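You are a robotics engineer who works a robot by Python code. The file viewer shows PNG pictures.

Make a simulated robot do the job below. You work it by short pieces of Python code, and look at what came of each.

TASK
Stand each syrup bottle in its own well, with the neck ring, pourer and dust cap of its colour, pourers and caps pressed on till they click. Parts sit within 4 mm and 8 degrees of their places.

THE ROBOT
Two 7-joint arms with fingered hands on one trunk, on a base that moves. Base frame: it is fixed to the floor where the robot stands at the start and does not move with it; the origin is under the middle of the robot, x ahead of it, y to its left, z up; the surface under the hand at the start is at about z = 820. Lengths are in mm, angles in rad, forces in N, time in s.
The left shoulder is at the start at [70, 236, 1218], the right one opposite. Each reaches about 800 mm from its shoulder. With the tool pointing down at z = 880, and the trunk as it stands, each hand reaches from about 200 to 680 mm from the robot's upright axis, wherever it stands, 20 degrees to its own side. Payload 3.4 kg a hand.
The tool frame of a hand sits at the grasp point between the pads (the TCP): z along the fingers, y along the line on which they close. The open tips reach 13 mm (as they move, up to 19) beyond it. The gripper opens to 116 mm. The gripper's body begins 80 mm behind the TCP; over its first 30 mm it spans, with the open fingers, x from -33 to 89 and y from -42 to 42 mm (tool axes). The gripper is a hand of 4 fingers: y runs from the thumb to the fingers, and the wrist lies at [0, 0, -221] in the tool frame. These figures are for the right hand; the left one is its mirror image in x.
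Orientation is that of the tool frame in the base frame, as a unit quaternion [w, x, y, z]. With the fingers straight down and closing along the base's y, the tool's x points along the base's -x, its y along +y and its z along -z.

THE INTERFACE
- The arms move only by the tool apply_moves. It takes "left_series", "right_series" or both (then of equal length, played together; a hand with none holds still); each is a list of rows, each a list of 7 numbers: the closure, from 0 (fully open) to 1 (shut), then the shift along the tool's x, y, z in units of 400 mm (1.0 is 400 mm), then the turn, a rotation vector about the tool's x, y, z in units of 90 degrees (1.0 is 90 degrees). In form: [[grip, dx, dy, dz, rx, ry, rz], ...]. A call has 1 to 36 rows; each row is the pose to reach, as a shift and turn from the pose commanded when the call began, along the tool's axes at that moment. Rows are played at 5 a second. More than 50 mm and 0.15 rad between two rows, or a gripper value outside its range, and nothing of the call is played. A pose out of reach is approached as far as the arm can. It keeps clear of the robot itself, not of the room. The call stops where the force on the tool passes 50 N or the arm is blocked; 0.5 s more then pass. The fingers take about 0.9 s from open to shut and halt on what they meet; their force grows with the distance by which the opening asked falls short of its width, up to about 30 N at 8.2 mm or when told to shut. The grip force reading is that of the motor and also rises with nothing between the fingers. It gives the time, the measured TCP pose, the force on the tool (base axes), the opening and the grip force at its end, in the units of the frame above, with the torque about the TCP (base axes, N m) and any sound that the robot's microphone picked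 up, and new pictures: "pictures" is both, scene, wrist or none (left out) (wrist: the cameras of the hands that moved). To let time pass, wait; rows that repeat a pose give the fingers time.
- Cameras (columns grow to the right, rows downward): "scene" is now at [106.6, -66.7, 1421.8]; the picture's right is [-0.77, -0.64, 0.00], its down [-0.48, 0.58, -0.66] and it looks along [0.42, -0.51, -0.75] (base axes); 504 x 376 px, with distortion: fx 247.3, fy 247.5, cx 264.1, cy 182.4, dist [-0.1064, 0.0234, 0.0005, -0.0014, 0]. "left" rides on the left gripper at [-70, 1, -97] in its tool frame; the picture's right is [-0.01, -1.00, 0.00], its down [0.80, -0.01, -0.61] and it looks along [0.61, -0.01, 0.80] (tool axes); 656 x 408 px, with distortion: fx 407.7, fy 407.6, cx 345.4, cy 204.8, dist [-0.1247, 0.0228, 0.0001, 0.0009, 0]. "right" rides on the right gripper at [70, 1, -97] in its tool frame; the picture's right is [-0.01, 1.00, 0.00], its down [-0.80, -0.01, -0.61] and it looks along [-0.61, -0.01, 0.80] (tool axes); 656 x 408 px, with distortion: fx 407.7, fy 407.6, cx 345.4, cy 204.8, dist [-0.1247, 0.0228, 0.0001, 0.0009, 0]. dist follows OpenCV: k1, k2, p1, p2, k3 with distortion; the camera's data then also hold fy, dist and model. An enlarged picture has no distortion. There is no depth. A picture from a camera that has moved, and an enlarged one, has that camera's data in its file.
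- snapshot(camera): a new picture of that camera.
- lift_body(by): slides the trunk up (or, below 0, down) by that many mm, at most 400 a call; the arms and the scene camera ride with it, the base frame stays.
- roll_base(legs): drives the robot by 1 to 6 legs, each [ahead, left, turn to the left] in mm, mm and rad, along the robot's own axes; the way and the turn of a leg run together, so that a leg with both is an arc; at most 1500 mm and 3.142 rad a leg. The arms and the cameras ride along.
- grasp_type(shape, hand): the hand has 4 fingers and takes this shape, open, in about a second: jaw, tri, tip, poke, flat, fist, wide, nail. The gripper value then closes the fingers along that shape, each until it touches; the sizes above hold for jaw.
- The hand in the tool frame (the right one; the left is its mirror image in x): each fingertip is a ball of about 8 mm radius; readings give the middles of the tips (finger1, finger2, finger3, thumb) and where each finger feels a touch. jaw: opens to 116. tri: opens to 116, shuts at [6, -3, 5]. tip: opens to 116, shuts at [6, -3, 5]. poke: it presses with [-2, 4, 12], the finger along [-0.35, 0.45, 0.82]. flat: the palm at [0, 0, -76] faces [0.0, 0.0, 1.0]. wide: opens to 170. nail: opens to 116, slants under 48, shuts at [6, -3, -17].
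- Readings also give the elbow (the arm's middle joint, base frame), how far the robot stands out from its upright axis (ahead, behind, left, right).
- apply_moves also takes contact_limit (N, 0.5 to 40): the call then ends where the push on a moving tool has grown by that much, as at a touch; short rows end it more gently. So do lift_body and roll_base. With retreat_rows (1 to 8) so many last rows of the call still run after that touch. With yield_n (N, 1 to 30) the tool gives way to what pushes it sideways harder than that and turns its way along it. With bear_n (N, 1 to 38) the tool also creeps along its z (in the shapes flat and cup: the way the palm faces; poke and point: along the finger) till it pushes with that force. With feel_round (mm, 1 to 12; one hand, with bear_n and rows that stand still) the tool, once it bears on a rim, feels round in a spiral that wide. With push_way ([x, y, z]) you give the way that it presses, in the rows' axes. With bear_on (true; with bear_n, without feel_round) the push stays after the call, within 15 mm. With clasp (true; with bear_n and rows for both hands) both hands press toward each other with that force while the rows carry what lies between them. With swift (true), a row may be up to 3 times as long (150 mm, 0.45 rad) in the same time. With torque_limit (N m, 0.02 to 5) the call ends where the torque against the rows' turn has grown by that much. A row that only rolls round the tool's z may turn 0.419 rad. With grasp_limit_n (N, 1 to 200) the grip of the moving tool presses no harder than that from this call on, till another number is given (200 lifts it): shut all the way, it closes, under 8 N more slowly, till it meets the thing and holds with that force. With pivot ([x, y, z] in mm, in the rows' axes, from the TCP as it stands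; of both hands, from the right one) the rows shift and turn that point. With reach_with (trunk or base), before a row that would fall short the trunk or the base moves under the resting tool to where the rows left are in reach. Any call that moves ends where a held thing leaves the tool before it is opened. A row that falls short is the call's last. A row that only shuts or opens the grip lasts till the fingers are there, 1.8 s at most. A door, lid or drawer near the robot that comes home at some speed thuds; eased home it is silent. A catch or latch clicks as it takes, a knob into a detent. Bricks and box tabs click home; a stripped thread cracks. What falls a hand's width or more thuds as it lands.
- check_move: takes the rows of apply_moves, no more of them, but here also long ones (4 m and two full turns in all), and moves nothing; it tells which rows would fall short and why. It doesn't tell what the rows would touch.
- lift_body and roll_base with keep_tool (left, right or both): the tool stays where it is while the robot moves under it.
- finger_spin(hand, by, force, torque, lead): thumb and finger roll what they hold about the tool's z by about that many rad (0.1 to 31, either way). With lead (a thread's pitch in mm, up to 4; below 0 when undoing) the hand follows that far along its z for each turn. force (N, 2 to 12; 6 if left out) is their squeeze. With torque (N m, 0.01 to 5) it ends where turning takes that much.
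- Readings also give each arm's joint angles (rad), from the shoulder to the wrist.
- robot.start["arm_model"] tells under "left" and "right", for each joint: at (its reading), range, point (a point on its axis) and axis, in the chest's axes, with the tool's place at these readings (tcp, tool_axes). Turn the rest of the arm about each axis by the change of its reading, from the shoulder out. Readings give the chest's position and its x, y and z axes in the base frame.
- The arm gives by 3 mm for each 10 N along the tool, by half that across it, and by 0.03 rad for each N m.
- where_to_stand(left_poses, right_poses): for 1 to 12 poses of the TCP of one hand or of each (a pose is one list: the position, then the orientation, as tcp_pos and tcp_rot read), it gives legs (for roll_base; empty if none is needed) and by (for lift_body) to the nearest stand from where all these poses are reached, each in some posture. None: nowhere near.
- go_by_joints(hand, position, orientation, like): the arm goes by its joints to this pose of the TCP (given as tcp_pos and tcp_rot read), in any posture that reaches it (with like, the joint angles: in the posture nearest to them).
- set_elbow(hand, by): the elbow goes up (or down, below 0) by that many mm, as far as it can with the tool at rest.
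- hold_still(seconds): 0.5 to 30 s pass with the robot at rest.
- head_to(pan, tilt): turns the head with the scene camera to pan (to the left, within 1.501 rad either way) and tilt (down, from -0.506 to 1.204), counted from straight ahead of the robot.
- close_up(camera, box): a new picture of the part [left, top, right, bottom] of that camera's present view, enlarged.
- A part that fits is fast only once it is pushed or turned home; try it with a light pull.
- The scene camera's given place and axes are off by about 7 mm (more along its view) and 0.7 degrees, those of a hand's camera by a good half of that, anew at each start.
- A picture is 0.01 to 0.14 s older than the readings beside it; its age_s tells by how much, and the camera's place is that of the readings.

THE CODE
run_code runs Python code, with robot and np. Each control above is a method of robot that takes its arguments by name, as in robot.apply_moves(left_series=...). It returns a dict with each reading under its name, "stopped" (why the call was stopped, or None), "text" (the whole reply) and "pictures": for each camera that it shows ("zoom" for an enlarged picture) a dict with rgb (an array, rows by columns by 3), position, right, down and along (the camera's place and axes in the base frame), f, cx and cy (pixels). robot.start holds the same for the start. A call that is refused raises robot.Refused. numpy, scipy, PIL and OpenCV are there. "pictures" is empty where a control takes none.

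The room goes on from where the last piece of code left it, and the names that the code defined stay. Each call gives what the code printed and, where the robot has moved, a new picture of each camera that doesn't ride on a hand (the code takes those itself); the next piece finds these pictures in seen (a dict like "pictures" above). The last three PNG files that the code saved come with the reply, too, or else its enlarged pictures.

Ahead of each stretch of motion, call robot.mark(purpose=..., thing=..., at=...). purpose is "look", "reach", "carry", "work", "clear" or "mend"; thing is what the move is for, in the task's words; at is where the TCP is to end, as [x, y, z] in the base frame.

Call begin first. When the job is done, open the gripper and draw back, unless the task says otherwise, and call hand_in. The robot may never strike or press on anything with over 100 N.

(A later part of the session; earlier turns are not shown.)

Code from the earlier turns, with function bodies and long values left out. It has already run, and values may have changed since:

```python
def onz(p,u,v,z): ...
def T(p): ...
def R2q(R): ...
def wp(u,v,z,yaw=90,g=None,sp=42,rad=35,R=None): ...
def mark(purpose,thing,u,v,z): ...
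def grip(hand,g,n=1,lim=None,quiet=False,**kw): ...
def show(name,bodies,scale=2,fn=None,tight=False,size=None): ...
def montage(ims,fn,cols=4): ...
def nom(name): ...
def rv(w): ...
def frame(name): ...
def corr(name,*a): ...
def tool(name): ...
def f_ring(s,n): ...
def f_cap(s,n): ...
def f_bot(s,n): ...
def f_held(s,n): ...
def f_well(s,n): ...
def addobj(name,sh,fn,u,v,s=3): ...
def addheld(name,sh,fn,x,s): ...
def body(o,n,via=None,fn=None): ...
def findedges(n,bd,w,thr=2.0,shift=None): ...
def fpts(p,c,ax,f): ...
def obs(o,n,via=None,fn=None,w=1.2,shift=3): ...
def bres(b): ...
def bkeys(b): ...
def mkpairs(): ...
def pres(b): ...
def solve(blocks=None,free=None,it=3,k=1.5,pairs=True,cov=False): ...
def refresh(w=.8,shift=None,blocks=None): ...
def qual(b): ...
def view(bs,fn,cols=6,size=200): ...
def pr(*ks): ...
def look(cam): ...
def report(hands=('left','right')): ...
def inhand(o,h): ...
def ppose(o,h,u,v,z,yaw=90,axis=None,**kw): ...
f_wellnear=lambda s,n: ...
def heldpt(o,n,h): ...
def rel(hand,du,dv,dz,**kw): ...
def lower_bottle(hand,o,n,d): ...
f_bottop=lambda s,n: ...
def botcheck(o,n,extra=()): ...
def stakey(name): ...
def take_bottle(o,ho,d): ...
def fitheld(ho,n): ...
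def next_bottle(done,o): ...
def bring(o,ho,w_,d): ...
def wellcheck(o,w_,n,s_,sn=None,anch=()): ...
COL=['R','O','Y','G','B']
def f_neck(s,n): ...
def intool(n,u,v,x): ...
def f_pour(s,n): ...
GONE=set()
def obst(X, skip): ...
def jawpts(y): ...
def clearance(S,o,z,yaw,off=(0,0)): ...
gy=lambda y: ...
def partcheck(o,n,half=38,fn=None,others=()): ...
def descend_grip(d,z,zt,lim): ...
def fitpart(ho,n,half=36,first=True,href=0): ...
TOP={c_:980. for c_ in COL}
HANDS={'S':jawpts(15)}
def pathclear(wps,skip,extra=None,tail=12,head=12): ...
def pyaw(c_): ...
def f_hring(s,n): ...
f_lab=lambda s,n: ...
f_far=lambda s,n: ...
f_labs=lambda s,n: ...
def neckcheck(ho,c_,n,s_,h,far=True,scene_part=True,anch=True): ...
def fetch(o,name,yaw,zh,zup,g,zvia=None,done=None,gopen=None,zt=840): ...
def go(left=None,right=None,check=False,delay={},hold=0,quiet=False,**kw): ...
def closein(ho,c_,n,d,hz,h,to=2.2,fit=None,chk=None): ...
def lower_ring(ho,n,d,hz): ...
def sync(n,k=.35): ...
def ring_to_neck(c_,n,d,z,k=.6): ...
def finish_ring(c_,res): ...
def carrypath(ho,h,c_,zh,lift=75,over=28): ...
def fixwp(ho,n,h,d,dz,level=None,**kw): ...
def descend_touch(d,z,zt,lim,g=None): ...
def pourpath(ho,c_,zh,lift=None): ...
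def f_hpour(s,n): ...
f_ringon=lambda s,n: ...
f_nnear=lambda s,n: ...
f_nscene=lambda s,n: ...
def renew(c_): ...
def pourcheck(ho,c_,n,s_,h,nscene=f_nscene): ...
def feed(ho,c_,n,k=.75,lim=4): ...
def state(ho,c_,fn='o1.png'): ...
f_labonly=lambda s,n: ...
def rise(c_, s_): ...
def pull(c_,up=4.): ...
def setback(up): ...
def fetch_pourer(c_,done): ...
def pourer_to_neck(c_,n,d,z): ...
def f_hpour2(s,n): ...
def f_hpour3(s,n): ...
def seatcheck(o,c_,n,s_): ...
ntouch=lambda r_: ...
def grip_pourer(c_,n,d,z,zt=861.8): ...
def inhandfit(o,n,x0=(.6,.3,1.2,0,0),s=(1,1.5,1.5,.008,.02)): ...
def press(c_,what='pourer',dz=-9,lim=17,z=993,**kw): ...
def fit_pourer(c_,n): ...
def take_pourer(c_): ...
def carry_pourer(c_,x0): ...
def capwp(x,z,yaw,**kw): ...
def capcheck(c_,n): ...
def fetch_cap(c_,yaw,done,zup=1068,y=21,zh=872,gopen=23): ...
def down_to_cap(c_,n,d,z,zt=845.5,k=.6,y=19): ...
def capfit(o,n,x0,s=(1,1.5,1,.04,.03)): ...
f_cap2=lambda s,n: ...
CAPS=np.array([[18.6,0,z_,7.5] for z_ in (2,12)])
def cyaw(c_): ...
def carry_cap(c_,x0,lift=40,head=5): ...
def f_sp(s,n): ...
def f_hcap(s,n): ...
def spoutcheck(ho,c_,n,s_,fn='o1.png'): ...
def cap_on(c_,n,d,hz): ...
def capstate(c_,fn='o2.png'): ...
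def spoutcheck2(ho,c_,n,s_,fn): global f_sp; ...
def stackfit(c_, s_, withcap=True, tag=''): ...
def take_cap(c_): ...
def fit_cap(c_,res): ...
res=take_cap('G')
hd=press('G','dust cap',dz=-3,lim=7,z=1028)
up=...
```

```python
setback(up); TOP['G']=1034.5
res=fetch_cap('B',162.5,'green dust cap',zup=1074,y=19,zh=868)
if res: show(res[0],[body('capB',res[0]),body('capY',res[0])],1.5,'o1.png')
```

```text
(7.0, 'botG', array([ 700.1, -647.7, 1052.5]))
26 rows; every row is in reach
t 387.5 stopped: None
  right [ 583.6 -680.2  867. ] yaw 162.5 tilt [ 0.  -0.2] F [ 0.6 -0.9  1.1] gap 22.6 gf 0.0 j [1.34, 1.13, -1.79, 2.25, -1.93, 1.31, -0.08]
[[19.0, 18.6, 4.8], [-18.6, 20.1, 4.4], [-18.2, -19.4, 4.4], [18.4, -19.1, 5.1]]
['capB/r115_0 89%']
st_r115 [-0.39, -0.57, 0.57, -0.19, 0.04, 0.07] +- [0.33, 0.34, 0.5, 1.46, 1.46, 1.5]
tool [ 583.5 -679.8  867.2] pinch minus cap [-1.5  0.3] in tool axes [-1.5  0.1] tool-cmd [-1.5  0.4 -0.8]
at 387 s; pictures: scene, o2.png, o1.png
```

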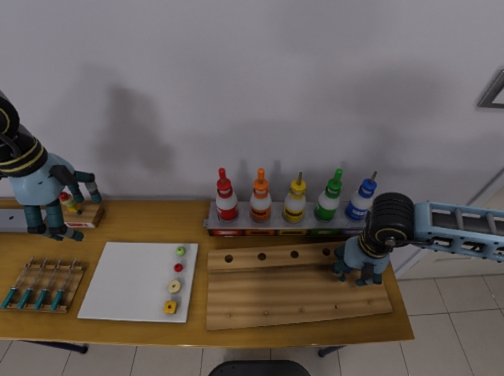

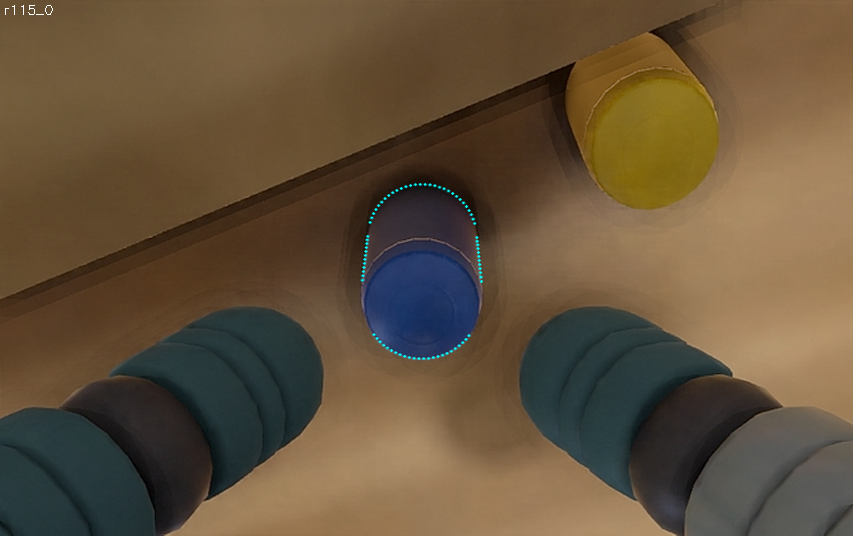

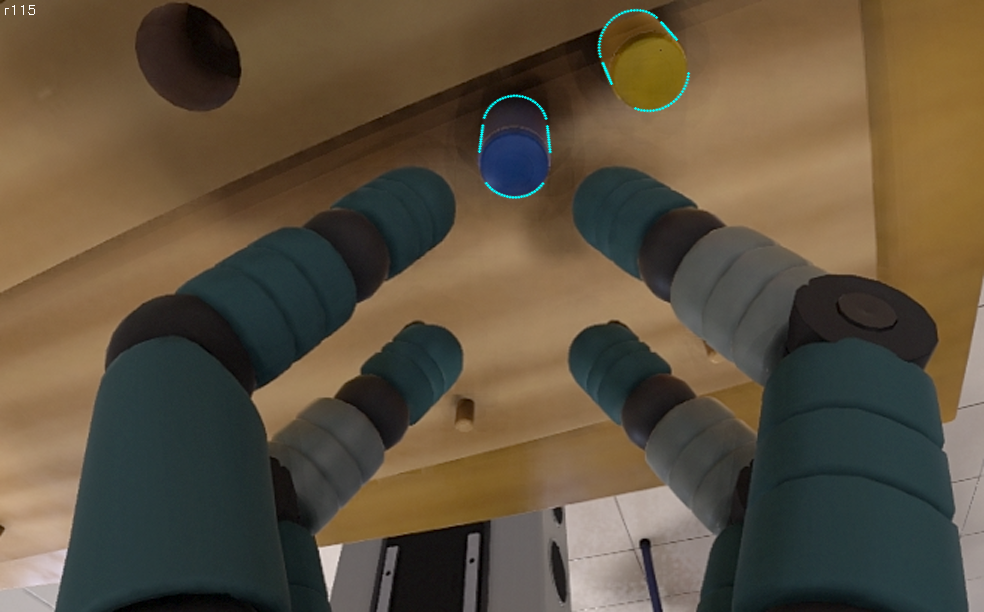

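```python
n,d,z=down_to_cap('B',*res,zt=846.3,k=.45,y=18.7)
```

```text
t 389.1 stopped: None
  right [ 585.6 -681.   847.4] yaw 162.5 tilt [ 0.1 -0.2] F [-0.5  0.2 -0.2] gap 22.6 gf 0.2 j [1.3, 1.1, -1.81, 2.21, -1.97, 1.27, -0.08]
['capB/r116_0 96%']
st_r116 [-1.29, -0.53, -0.05, -0.16, 0.25, 0.15] +- [0.31, 0.33, 0.43, 1.47, 1.46, 1.5]
tool [ 585.3 -680.6  847.4] pinch minus cap [ 0.2 -0.5] in tool axes [0.4 0.4] tool-cmd [-0.4 -0.2  0.4]
at 389 s; pictures: scene, o2.png
```

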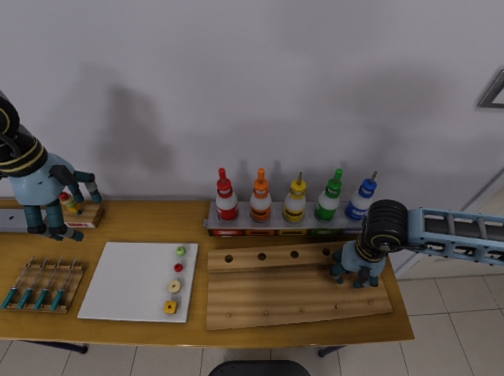

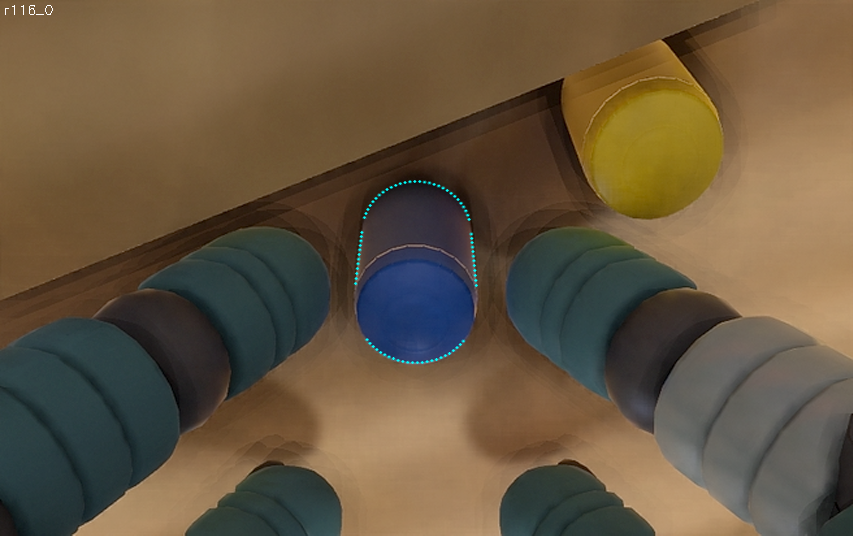

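```python
mark('reach','blue dust cap',585.3,-680.6,846.3)
go(right=[rel('right',0,0,-1,sp=1)],contact_limit=1.5)
res=take_cap('B')
print(res)
```

```text
t 389.7 stopped: None
  right [ 585.5 -680.6  847.1] yaw 162.5 tilt [ 0.1 -0.2] F [ 0.6 -0.1 -0.3] gap 22.6 gf 0.0 j [1.3, 1.1, -1.81, 2.21, -1.97, 1.27, -0.08]
t 391.9 stopped: None
  right [ 585.4 -680.5  846.9] yaw 162.5 tilt [ 0.  -0.2] F [ 0.7 -0.  -0.6] gap 6.0 gf 10.0 j [1.3, 1.1, -1.81, 2.21, -1.98, 1.27, -0.08]
  > right_mean force: [0.07, 0.02, 0.18]
  > right_touch: [[19.5, 8.5, 4.2], -, -, [18.4, -4.7, 4.5]]
tips [[19.6, 13.6, 4.3], [-19.0, 5.4, 4.0], [-19.3, -5.1, 3.7], [19.0, -10.8, 3.9]]
t3 [19.02, 2.29, 19.57] tilt deg [-0.1 -0.2] ['t3/r117_h 100%']
(15.4, 'step', array([ 585.7, -680.3,  872. ]))
27 rows; every row is in reach
t 397.7 stopped: None
  right [ 761.1 -721.1 1055.3] yaw 10.5 tilt [ 0.3 -0. ] F [-0.4  0.1 -0.6] gap 6.0 gf 10.5 j [1.64, 0.87, -1.5, 1.56, -1.53, 1.7, 2.09]
  > right_touch: [[19.0, 9.3, 3.7], -, -, [16.9, -5.0, 4.1]]
['spBr118/r118_h 97%', 'spBr118/s76_0 83%', 'hcB/r118_h 100%', 'hcB/s76_0 96%']
hcB [19.31, 2.25, 19.13] [-0.2 -0.4]
cap mouth [ 741.5 -724.4 1035.1] minus spout tip [-3.7, 1.85, 6.92] tilt [-0.5  0.2] tool-cmd [-0.1  0.5  0.7]
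('r118', array([-3.7,  1.8]), np.float64(6.915525536050609))
at 398 s; pictures: scene, o2.png, o1.png
```

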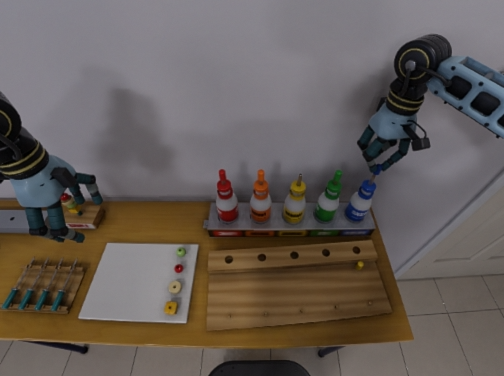

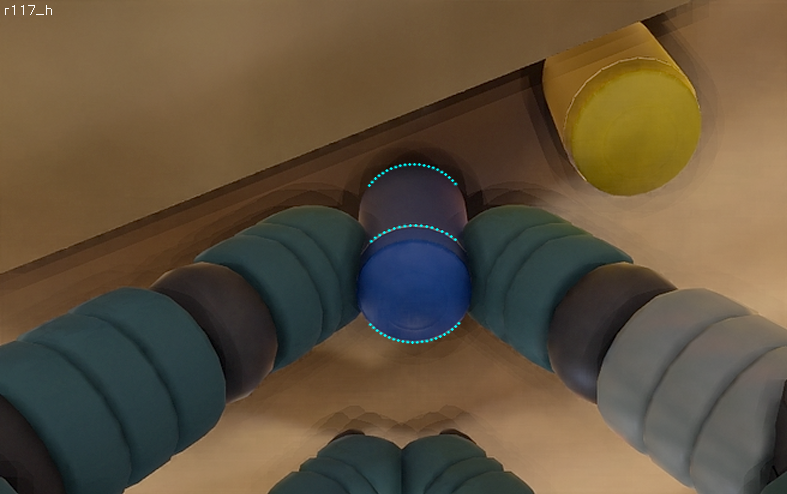

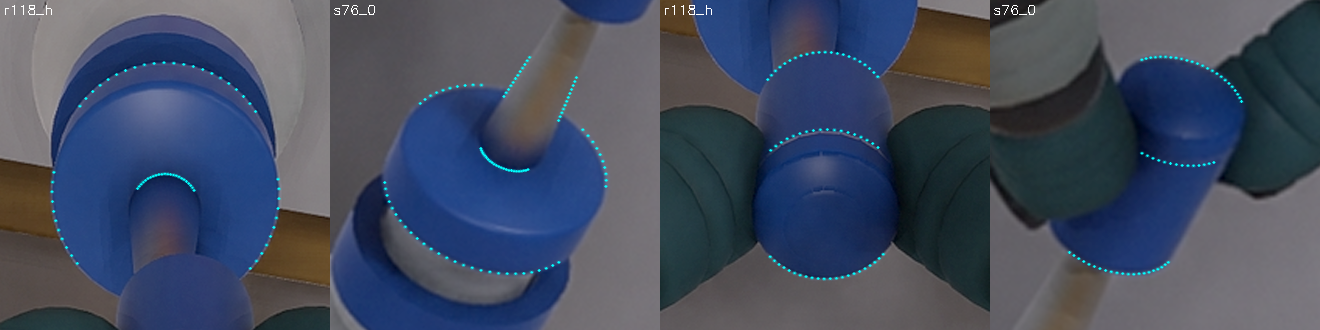

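```python
up=fit_cap('B',res)
print(up)
```

```text
['spBr119/r119_h 100%', 'spBr119/s77_0 82%', 'hcB/r119_h 100%', 'hcB/s77_0 100%']
hcB [19.31, 2.25, 19.12] [-0.2 -0.4]
cap mouth [ 744.6 -726.5 1029.3] minus spout tip [-0.58, -0.04, 1.1] tilt [-0.6  0.2] tool-cmd [-0.  -0.1 -0.2]
t 402.1 stopped: stopped in row 14 (right hand): the force on the tool changed by as much as was asked; the commanded pose now lies on the row's line, as far along as the tool got
  right [ 764.4 -724.2 1031.9] yaw 10.5 tilt [0.1 0. ] F [-0.4  0.6  1.6] gap 5.6 gf 10.3 j [1.6, 0.86, -1.51, 1.55, -1.56, 1.65, 2.07]
  > right_touch: [[18.9, 8.9, 3.9], -, -, [18.5, -5.8, 3.7]]
  > stopped in row 14 (right hand): the force on the tool changed by as much as was asked; the commanded pose now lies on the row's line, as far along as the tool got
['spBr121/r121_h 95%', 'spBr121/s78_0 75%', 'hcB/r121_h 100%', 'hcB/s78_0 96%']
hcB [19.2, 1.68, 19.28] [0.3 0.4]
cap mouth [ 745.9 -727.1 1011. ] minus spout tip [0.62, -0.34, -17.17] tilt [ 0.2 -0.4] tool-cmd [ 0.9 -0.4 -1. ]
t 403.7 stopped: None
  right [ 764.  -723.2 1027.6] yaw 10.5 tilt [0.1 0. ] F [-0.9  0.4  9.4] gap 7.1 gf 15.1 j [1.59, 0.86, -1.51, 1.54, -1.56, 1.64, 2.07]
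  > right_touch: [[19.1, 8.2, 3.8], -, -, [17.8, -6.1, 3.7]]
  > heard: snap
['spBr122/r122_h 90%', 'spBr122/s79_0 76%', 'hcB/r122_h 100%', 'hcB/s79_0 84%']
hcB [19.18, 1.42, 17.78] [-0.1  0.3]
cap mouth [ 745.6 -726.3 1009.6] minus spout tip [0.34, -0.13, -18.47] tilt [-0.1 -0.4] tool-cmd [0.5 0.7 2.2]
pull: bottle rose by 4.0 mm (np.float64(-0.6788430204364886), 'tmp/s80_b 100%') (np.float64(3.334086637593373), 'tmp/s81_b 100%') F [-0.6 -0.8  0.3] heard None touches 4
4.0129296580298615
at 405 s; pictures: scene, o1.png, o2.png
```

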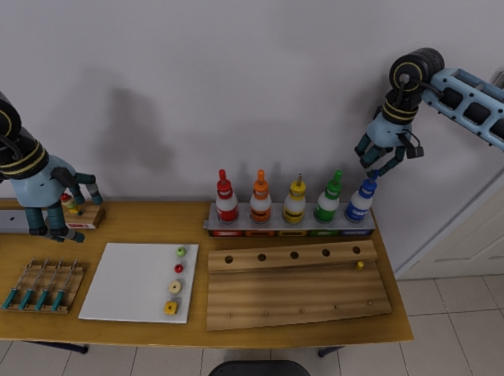

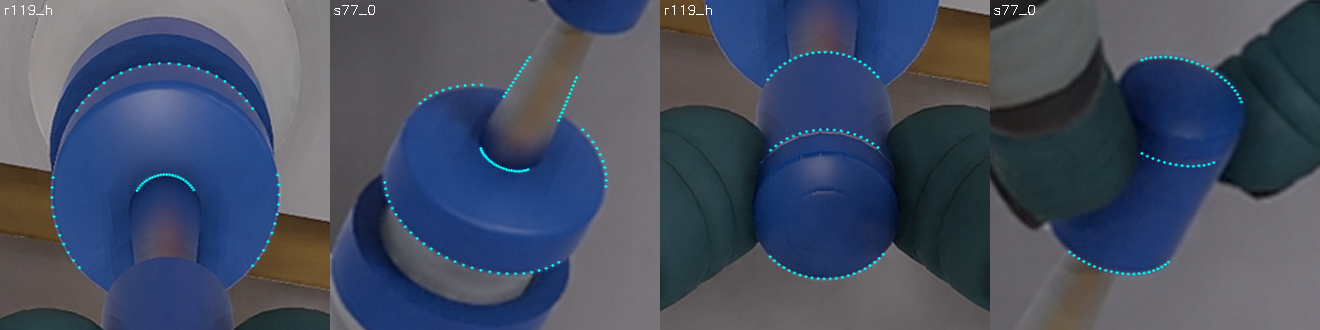

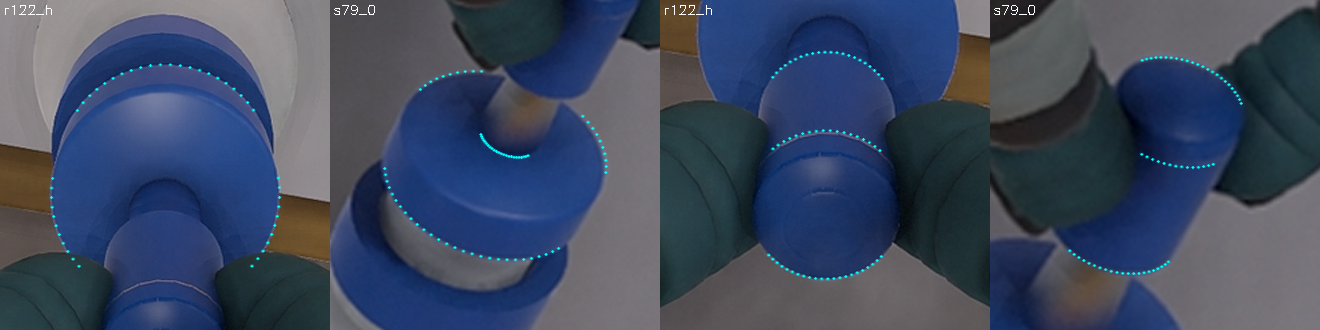

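```python
setback(up); TOP['B']=1034.5
print([g for g in GONE])
GONE.add('capB')
for yaw in range(170,200,2):
    print(yaw,[ (y,z,clearance(jawpts(y),'capY',z,yaw,(19.2,0))[:2]) for y,z in ((19,846),(18.7,847),(18,847))])
import dis
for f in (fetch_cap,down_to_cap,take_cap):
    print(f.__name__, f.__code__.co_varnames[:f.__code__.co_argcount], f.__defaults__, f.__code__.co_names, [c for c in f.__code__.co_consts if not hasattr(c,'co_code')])
```

```text
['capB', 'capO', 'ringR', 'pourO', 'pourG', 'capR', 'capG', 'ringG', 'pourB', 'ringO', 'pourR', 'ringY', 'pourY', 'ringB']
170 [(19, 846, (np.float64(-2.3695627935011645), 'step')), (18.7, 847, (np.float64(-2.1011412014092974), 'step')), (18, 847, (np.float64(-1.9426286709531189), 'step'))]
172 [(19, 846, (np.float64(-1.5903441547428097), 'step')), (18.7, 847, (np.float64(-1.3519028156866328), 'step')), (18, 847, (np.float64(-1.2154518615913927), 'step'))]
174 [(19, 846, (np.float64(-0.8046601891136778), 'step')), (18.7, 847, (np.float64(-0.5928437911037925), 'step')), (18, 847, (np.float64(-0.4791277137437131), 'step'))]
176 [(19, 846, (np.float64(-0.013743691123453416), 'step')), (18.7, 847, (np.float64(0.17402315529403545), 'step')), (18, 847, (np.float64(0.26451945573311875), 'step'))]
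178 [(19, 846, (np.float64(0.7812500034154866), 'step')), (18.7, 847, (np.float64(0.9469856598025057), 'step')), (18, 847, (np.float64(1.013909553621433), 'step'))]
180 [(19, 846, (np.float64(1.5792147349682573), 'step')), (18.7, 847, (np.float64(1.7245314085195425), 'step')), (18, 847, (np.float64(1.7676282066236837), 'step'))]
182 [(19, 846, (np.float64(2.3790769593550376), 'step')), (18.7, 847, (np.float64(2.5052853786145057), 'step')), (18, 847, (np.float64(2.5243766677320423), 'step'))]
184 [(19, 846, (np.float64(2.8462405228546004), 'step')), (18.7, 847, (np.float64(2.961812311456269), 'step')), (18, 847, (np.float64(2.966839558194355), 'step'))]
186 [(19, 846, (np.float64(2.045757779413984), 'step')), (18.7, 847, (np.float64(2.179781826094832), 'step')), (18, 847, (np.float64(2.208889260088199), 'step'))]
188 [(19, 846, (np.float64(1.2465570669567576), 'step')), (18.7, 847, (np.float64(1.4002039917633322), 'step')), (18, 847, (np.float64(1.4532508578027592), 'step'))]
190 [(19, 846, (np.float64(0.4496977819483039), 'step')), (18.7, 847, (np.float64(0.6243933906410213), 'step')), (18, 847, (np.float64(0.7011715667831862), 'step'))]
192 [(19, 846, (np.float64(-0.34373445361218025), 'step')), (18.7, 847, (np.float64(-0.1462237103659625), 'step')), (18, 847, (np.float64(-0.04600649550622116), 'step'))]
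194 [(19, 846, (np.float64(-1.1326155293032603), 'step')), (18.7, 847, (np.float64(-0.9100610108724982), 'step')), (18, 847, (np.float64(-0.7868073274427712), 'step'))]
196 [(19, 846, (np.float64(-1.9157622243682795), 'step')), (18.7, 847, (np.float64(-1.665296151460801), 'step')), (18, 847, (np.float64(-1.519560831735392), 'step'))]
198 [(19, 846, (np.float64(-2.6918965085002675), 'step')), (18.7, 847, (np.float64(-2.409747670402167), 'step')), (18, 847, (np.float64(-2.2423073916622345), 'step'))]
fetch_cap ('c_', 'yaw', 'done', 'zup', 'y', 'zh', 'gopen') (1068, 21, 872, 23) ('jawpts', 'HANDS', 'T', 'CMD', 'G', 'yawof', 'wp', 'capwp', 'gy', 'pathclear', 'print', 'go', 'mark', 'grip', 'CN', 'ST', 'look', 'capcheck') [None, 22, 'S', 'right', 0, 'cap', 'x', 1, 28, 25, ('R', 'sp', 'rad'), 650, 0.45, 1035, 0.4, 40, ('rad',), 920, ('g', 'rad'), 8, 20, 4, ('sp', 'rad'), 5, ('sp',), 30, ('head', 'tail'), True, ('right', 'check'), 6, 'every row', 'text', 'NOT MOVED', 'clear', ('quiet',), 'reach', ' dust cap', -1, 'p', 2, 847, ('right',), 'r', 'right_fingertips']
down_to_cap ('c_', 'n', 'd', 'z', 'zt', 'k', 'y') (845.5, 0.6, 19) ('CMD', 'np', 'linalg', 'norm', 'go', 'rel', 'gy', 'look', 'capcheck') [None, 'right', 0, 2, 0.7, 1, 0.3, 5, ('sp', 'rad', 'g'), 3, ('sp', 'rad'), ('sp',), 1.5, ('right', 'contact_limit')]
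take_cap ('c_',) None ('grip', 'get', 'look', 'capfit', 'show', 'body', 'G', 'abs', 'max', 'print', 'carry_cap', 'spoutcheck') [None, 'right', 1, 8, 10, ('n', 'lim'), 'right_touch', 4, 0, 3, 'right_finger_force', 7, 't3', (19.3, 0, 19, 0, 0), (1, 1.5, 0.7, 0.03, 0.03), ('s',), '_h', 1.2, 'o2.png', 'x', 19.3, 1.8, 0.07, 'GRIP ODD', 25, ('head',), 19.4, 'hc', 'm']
at 406 s; pictures: scene
```

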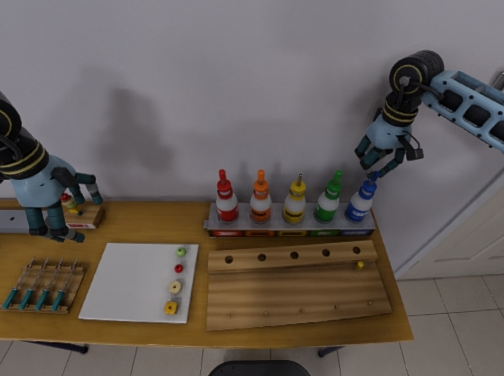

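```python
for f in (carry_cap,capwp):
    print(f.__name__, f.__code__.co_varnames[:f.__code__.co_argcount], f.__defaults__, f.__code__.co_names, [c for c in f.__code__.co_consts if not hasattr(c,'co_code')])
dis.dis(carry_cap)
```

```text
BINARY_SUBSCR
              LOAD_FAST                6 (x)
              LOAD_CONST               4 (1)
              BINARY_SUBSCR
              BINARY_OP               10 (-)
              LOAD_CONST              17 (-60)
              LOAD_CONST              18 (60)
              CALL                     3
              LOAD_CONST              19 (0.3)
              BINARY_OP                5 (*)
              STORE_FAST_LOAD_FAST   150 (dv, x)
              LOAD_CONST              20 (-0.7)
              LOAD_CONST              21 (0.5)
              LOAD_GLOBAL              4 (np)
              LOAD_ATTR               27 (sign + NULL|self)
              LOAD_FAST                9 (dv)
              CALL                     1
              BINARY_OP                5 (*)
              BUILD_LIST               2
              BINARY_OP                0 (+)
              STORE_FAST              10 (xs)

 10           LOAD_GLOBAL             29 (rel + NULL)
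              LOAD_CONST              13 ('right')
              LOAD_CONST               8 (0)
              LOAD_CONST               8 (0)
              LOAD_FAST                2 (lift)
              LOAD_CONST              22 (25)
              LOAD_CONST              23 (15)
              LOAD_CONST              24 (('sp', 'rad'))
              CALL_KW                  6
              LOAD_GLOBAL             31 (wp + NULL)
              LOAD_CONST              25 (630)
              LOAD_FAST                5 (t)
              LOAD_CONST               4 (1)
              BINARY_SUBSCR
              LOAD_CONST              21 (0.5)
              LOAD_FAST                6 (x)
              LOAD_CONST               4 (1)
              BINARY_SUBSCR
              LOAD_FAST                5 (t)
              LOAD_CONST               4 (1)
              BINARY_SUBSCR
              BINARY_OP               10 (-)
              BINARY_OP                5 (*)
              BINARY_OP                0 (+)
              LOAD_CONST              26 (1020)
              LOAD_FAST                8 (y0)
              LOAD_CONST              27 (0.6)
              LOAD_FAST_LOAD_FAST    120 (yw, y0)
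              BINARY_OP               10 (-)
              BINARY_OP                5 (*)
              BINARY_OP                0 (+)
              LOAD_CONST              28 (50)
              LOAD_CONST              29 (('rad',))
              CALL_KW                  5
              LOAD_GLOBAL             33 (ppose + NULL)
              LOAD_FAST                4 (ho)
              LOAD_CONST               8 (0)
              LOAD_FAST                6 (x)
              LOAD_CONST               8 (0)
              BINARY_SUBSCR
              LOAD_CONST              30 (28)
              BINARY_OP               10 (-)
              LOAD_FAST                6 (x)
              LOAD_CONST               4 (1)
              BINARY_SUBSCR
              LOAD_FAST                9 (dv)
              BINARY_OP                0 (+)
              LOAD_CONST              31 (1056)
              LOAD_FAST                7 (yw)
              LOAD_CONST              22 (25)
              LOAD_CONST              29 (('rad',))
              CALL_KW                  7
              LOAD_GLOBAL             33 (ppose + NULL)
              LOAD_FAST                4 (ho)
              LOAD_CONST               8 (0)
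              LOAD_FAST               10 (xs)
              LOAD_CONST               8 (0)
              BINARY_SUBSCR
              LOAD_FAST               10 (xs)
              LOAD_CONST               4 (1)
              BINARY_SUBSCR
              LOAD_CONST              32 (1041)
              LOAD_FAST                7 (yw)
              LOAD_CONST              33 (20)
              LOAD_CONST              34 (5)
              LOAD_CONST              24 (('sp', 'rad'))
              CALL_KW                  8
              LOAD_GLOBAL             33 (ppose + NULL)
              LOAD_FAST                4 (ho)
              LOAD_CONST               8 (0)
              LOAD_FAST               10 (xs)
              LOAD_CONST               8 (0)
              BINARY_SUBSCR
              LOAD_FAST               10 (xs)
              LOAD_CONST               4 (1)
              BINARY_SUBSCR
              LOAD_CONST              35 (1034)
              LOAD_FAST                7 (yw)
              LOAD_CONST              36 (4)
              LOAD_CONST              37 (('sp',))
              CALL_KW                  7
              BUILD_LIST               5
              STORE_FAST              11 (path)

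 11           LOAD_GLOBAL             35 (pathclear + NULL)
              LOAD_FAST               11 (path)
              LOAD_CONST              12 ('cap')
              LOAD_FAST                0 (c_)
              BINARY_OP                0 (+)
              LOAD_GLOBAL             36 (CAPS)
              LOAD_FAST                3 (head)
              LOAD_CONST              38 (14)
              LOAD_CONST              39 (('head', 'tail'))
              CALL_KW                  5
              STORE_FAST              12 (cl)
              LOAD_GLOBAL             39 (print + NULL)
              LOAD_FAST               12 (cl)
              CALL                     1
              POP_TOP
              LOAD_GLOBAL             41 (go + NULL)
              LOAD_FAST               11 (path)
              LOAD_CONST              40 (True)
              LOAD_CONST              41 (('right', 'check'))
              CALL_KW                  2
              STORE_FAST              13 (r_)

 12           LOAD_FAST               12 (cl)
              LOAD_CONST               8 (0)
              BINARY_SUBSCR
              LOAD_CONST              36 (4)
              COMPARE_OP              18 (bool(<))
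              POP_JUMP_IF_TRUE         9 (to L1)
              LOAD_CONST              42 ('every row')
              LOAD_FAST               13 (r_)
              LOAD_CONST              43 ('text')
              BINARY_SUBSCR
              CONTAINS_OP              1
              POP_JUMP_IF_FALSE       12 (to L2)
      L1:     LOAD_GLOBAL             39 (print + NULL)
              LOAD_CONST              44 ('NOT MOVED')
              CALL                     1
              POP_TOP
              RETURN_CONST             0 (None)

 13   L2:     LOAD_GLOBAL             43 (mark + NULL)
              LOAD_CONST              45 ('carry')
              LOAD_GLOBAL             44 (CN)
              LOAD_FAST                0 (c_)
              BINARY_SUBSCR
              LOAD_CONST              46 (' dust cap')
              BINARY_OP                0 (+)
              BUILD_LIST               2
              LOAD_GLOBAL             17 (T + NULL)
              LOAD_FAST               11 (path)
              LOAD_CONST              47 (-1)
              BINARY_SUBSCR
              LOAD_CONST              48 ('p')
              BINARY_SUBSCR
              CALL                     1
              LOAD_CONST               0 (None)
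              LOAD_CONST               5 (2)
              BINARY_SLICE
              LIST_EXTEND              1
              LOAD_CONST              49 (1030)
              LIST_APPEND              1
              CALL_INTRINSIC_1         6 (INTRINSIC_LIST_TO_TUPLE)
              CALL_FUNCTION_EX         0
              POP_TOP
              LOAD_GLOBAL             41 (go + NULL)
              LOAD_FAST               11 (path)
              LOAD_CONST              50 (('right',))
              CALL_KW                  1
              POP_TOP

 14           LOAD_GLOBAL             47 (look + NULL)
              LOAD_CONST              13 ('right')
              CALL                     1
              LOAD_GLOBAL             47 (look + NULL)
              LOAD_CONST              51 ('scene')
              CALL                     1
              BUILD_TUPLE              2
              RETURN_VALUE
at 406 s; pictures: none, as the robot has not moved
```

```python
import io
b=io.StringIO(); dis.dis(carry_cap,file=b); s=b.getvalue()
import re
lines=[re.sub(r'\s+',' ',l) for l in s.splitlines() if l.strip()]
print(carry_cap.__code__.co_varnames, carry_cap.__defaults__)
print(' |'.join(l.replace('LOAD_','L_').replace('BINARY_','B_') for l in lines[:150]))
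```

```text
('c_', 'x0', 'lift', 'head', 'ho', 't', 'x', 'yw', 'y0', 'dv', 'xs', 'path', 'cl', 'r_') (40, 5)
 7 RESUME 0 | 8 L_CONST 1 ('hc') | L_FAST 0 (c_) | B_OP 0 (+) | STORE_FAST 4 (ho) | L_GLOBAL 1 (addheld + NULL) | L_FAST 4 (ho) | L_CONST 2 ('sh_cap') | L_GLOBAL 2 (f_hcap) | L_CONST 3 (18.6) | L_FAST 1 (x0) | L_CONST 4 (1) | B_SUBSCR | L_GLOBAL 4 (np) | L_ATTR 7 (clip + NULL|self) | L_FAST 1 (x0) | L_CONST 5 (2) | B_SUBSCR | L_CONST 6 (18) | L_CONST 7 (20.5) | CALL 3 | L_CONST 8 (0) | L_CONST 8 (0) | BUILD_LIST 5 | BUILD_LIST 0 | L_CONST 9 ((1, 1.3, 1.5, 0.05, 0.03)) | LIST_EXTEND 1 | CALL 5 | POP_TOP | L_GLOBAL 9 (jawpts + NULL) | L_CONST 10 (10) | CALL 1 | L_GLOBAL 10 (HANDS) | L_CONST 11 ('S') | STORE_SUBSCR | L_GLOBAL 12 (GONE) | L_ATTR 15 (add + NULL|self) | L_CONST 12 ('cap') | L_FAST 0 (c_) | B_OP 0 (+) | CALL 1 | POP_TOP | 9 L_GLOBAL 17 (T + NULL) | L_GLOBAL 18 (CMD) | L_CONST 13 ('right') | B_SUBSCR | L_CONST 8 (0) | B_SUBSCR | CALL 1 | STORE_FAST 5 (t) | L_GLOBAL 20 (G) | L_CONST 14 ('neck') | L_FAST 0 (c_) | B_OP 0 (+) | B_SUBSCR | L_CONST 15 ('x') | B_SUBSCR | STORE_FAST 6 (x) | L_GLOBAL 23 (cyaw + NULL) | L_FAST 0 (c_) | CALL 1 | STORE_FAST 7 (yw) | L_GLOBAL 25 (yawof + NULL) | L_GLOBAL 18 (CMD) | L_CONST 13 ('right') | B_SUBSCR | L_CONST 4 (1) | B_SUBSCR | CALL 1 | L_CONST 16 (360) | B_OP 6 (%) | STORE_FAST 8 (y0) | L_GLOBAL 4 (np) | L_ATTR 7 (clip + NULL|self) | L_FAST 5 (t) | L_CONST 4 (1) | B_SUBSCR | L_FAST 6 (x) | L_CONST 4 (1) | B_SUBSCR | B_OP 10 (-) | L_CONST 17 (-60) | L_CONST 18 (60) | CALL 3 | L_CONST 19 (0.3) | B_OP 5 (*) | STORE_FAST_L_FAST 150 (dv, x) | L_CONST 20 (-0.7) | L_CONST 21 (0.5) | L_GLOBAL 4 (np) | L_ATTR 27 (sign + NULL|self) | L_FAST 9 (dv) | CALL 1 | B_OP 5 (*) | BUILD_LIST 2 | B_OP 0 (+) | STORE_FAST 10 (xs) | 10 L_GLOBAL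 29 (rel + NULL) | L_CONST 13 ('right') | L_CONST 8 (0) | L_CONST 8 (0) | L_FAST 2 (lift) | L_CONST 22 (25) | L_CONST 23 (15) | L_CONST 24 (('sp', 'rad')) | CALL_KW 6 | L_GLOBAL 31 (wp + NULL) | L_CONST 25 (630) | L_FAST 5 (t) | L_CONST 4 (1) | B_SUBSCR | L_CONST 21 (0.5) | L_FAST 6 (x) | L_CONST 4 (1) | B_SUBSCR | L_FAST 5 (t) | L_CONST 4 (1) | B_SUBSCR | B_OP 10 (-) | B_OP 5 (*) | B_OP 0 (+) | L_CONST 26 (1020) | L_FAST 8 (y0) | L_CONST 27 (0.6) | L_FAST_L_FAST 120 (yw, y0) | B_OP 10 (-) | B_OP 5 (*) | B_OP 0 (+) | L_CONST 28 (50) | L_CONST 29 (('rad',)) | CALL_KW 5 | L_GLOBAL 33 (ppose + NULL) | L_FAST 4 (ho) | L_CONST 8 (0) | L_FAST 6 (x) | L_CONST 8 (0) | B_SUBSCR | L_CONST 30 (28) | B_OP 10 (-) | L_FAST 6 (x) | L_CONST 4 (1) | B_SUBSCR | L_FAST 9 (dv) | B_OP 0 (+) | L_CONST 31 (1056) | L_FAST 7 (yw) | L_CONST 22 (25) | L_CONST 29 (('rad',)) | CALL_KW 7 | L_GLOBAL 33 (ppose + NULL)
at 406 s; pictures: none, as the robot has not moved
```

```python
print(cyaw('Y'))
res=fetch_cap('Y',184,'blue dust cap',zup=1074,y=19,zh=868)
print(res)
```

```text
31.847546765279745
(7.2, 'botB', array([ 701.4, -723. , 1052.5]))
30 rows; every row is in reach
t 413.4 stopped: None
  right [ 594.2 -717.1  866.2] yaw -176.1 tilt [-0.1 -0.3] F [-0.5  0.4  0.6] gap 22.6 gf 0.2 j [1.27, 1.22, -1.72, 2.2, -1.92, 1.3, -0.6]
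[[18.7, 19.6, 4.2], [-18.8, 19.7, 3.6], [-19.3, -18.9, 5.4], [18.8, -19.2, 4.5]]
['capY/r124_0 69%']
st_r124 [0.23, 0.23, 0.54, 0.04, -0.09, -0.03] +- [0.38, 0.33, 0.55, 1.45, 1.47, 1.5]
tool [ 593.2 -717.6  866.1] pinch minus cap [-0.7 -0.2] in tool axes [-0.7  0.1] tool-cmd [-0.7 -0.2 -1.9]
('r124', array([-0.7, -0.2]), np.float64(866.0518967133747))
at 413 s; pictures: scene, o2.png
```

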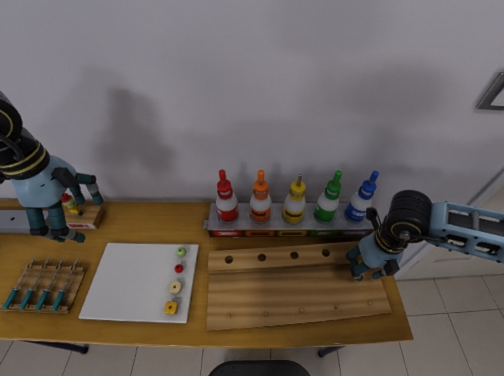

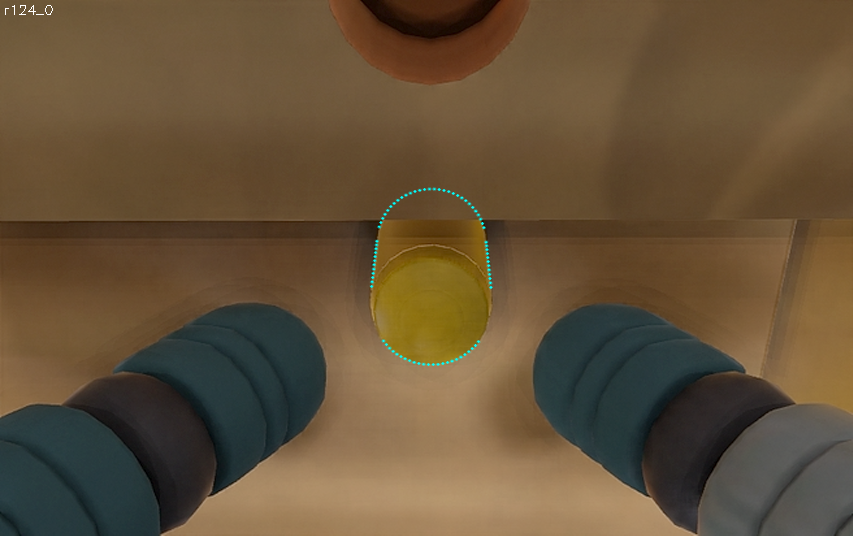

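```python
n,d,z=down_to_cap('Y',*res,zt=846,k=.45,y=18.7)
print(n,d,z)
```

```text
t 415.3 stopped: None
  right [ 595.  -718.5  846.3] yaw -176.1 tilt [-0.  -0.3] F [-0.1 -0.8  0.8] gap 20.7 gf 0.0 j [1.23, 1.2, -1.74, 2.16, -1.96, 1.25, -0.6]
['capY/r125_0 61%']
st_r125 [-0.82, -0.49, 0.26, -0.03, 0.16, 0.1] +- [0.38, 0.33, 0.51, 1.47, 1.47, 1.5]
tool [ 593.9 -718.2  845.1] pinch minus cap [-0.1 -0.9] in tool axes [-0.1  0.9] tool-cmd [-0.4 -0.9 -1.6]
r125 [-0.1 -0.9] 845.0728563597334
at 415 s; pictures: scene, o2.png
```

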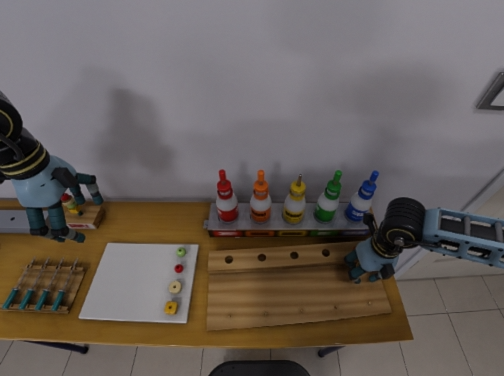

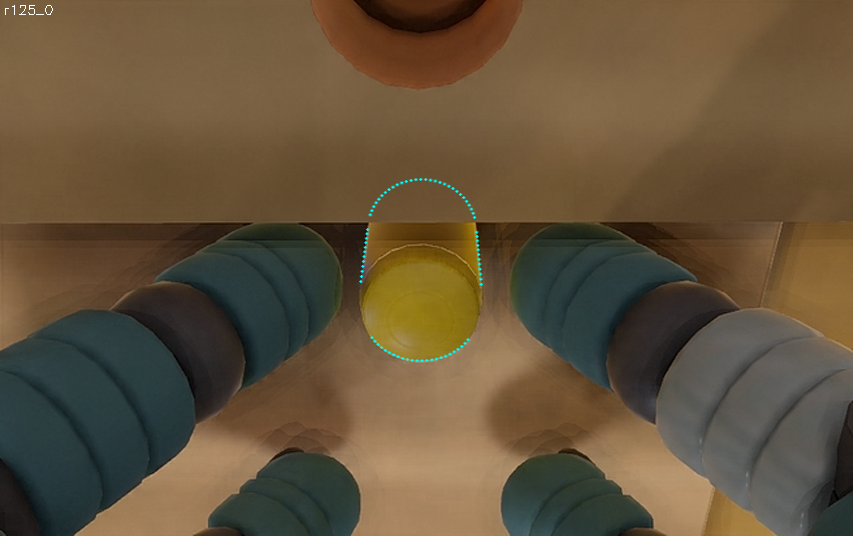

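```python
res=take_cap('Y')
print(res)
```

```text
t 417.4 stopped: None
  right [ 595.1 -718.4  846.3] yaw -176.1 tilt [-0.  -0.3] F [-0.4  0.3  0.2] gap 7.1 gf 10.0 j [1.23, 1.2, -1.74, 2.16, -1.96, 1.25, -0.6]
  > right_mean force: [0.07, -0.15, -0.17]
  > right_touch: [[19.1, 8.2, 4.1], -, -, [18.0, -5.2, 4.4]]
tips [[19.0, 13.0, 4.2], [-18.4, 6.6, 3.6], [-18.9, -4.7, 4.0], [19.2, -11.4, 3.8]]
t3 [18.67, 1.05, 19.21] tilt deg [ 1.2 -0.4] ['t3/r126_h 64%']
(10.0, 'step', array([ 594.3, -717.3,  872.7]))
27 rows; every row is in reach
t 423.4 stopped: None
  right [ 755.9 -545.6 1052.5] yaw 32.1 tilt [ 0.1 -0.1] F [0.4 0.3 0.8] gap 6.9 gf 9.8 j [1.64, 0.41, -1.49, 1.42, -1.53, 1.69, 2.03]
  > right_touch: [[19.1, 8.1, 4.0], -, -, [18.6, -5.0, 4.3]]
['spYr127/r127_h 100%', 'spYr127/s82_0 93%', 'hcY/r127_h 100%', 'hcY/s82_0 98%']
hcY [19.32, 0.94, 18.16] [ 0.4 -0.6]
cap mouth [ 741.3 -555.2 1032.8] minus spout tip [-1.31, 1.87, 4.7] tilt [-0.   0.7] tool-cmd [ 0.1  1.  -2.2]
('r127', array([-1.3,  1.9]), np.float64(4.700826800298955))
at 423 s; pictures: scene, o2.png, o1.png
```

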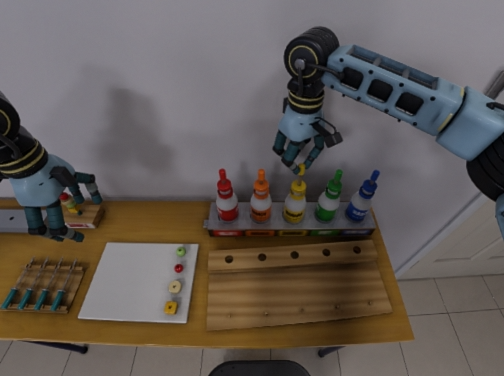

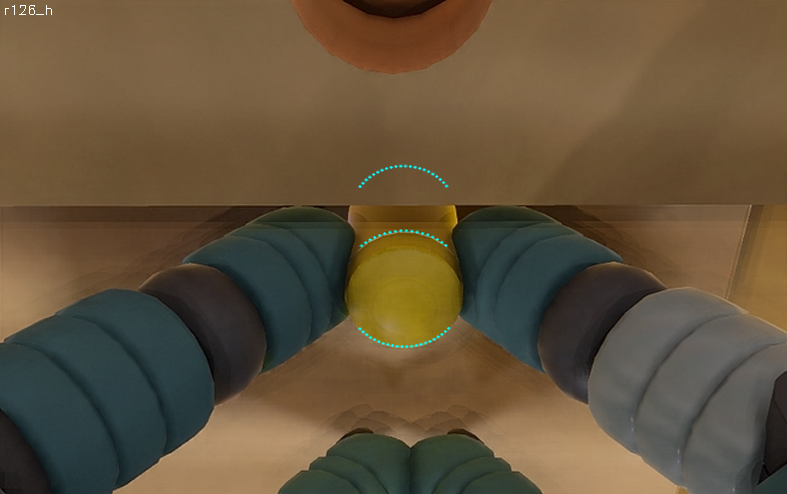

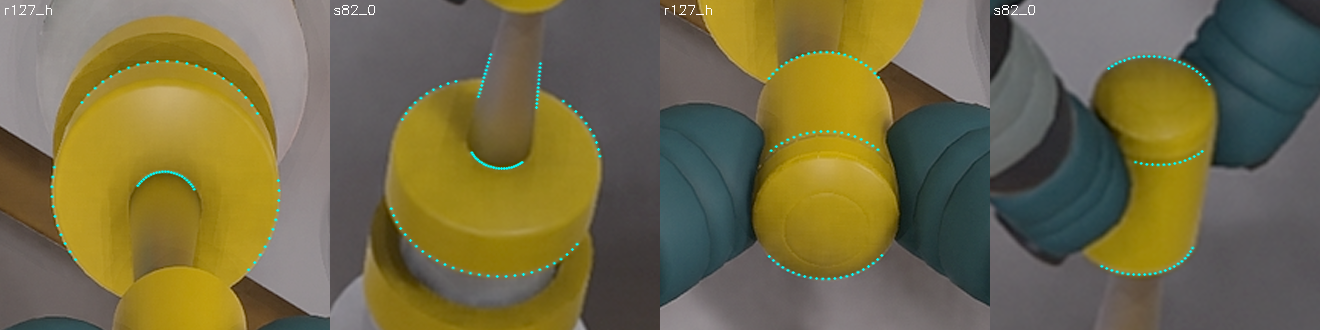

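```python
up=fit_cap('Y',res)
print(up)
```

```text
['spYr128/r128_h 100%', 'spYr128/s83_0 93%', 'hcY/r128_h 100%', 'hcY/s83_0 100%']
hcY [19.33, 0.95, 18.19] [ 0.3 -0.6]
cap mouth [ 742.5 -556.7 1029.9] minus spout tip [-0.07, 0.9, 1.72] tilt [-0.   0.8] tool-cmd [ 0.2  1.  -2.5]
t 427.3 stopped: stopped in row 14 (right hand): the force on the tool changed by as much as was asked; the commanded pose now lies on the row's line, as far along as the tool got
  right [ 758.8 -546.3 1031.4] yaw 32.1 tilt [-0.  -0.2] F [-0.4 -0.   1.1] gap 7.1 gf 10.7 j [1.6, 0.42, -1.51, 1.43, -1.56, 1.65, 2.02]
  > right_touch: [[19.3, 7.0, 4.0], -, -, [18.2, -5.9, 4.1]]
  > stopped in row 14 (right hand): the force on the tool changed by as much as was asked; the commanded pose now lies on the row's line, as far along as the tool got
['spYr130/r130_h 95%', 'spYr130/s84_0 86%', 'hcY/r130_h 100%', 'hcY/s84_0 96%']
hcY [19.35, 0.88, 17.91] [ 0.1 -0.2]
cap mouth [ 742.6 -556.7 1011. ] minus spout tip [0.3, 0.48, -17.12] tilt [0.  0.3] tool-cmd [ 0.3  1.5 -1.3]
t 429.0 stopped: None
  right [ 758.3 -547.9 1026.5] yaw 32.0 tilt [-0.2 -0.1] F [0.3 0.2 9.9] gap 6.6 gf 15.0 j [1.6, 0.42, -1.51, 1.42, -1.56, 1.65, 2.02]
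  > right_touch: [[19.3, 6.6, 4.1], -, -, [18.2, -7.0, 4.3]]
  > heard: snap
['spYr131/r131_h 93%', 'spYr131/s85_0 88%', 'hcY/r131_h 100%', 'hcY/s85_0 96%']
hcY [19.21, 0.73, 16.77] [-0.3  0.1]
cap mouth [ 742.2 -557.  1009.9] minus spout tip [0.16, 0.22, -18.32] tilt [-0.2 -0.1] tool-cmd [-0.3  1.1  2.4]
pull: bottle rose by 4.2 mm (np.float64(-0.253523539781213), 'tmp/s86_b 100%') (np.float64(3.9757635991064717), 'tmp/s87_b 100%') F [-0.3  0.4 -0.5] heard None touches 4
4.229287138887685
at 430 s; pictures: scene, o1.png, o2.png
```

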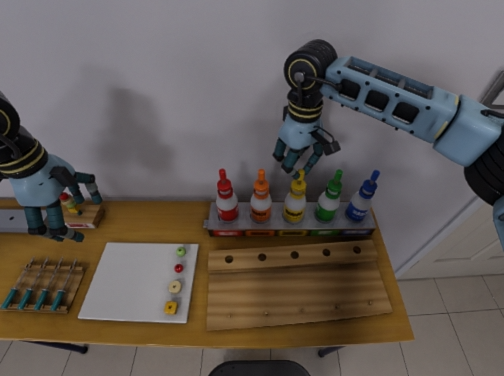

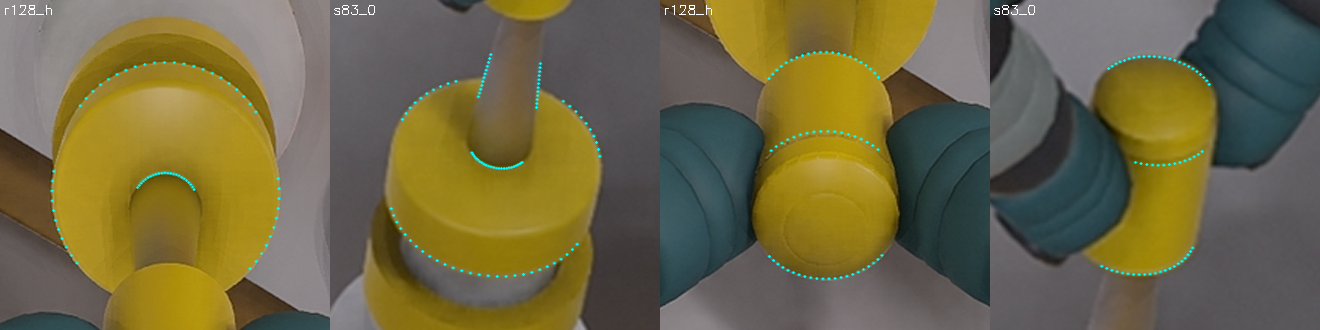

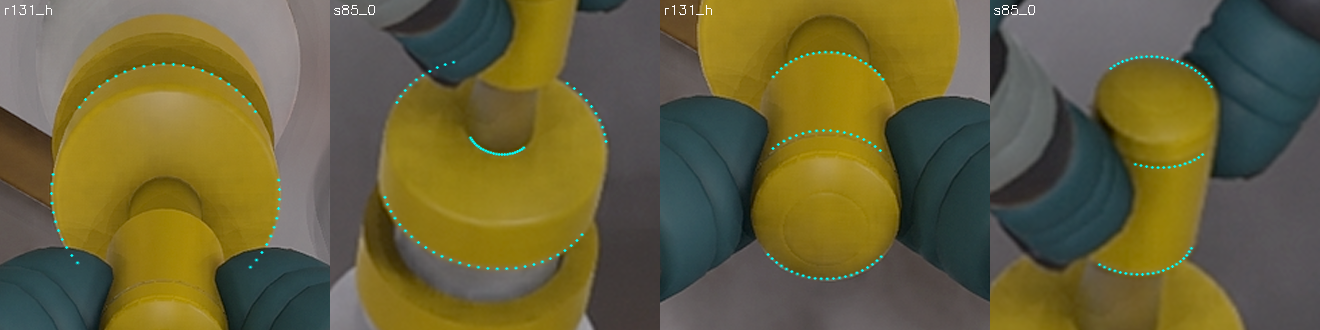

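```python
setback(up); TOP['Y']=1034.5
HANDS['S']=jawpts(23)
path=[rel('right',0,0,48,sp=28,rad=22,g=gy(23)), wp(680,-600,1085,32,rad=30,g=gy(30)), wp(600,-720,1075,32,g=0)]
cl=pathclear(path,'capY',CAPS,head=30,tail=0); print(cl)
r_=go(right=path,check=True)
if cl[0]>5 and 'every row' in r_['text']:
    mark('clear','yellow dust cap',600,-720,1075)
    grip('right',gy(23))
    go(right=path)
    s_=look('scene'); montage([stackfit(c,s_) for c in COL],'o1.png',3)
```

```text
(6.5, 'botY', array([ 758.9, -548.8, 1060.5]))
10 rows; every row is in reach
t 432.2 stopped: None
  right [ 758.3 -547.4 1028.1] yaw 32.1 tilt [ 0.2 -0. ] F [-0.  -0.1 -0.1] gap 31.7 gf 0.2 j [1.6, 0.42, -1.51, 1.43, -1.56, 1.65, 2.02]
  > right_mean force: [-0.16, -0.31, 0.55]
tips [[18.4, 23.6, 3.9], [-18.4, 22.2, 5.7], [-19.2, -23.0, 4.3], [18.7, -23.7, 5.1]]
t 434.7 stopped: None
  right [ 599.9 -718.3 1075.3] yaw 32.1 tilt [0.3 0. ] F [ 0.1 -0.   0.8] gap 115.6 gf 0.0 j [1.62, 1.27, -1.34, 2.27, -1.38, 1.77, 2.03]
cherry axis [ 746.6 -388.2] minus well [ 2.4 -2.5] ring bottom -23.9  flange 0.3  cap mouth 30.6 (rel. rim); cap - flange 30.3 (217, 218, 0.1)
mango axis [ 745.9 -472.4] minus well [ 1.9 -1.8] ring bottom -24.3  flange 0.3  cap mouth 30.5 (rel. rim); cap - flange 30.2 (216, 218, 0.08)
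banana axis [ 742.2 -557.4] minus well [-2.  -1.8] ring bottom -22.6  flange 0.6  cap mouth 30.5 (rel. rim); cap - flange 30.0 (214, 218, 0.09)
mint axis [ 745.7 -642.4] minus well [ 2.  -1.8] ring bottom -23.8  flange 0.1  cap mouth 30.4 (rel. rim); cap - flange 30.3 (211, 218, 0.17)
curacao axis [ 745.1 -726.9] minus well [ 1.2 -1.5] ring bottom -26.0  flange 0.2  cap mouth 30.4 (rel. rim); cap - flange 30.2 (198, 218, 0.12)
at 435 s; pictures: scene, o1.png
```

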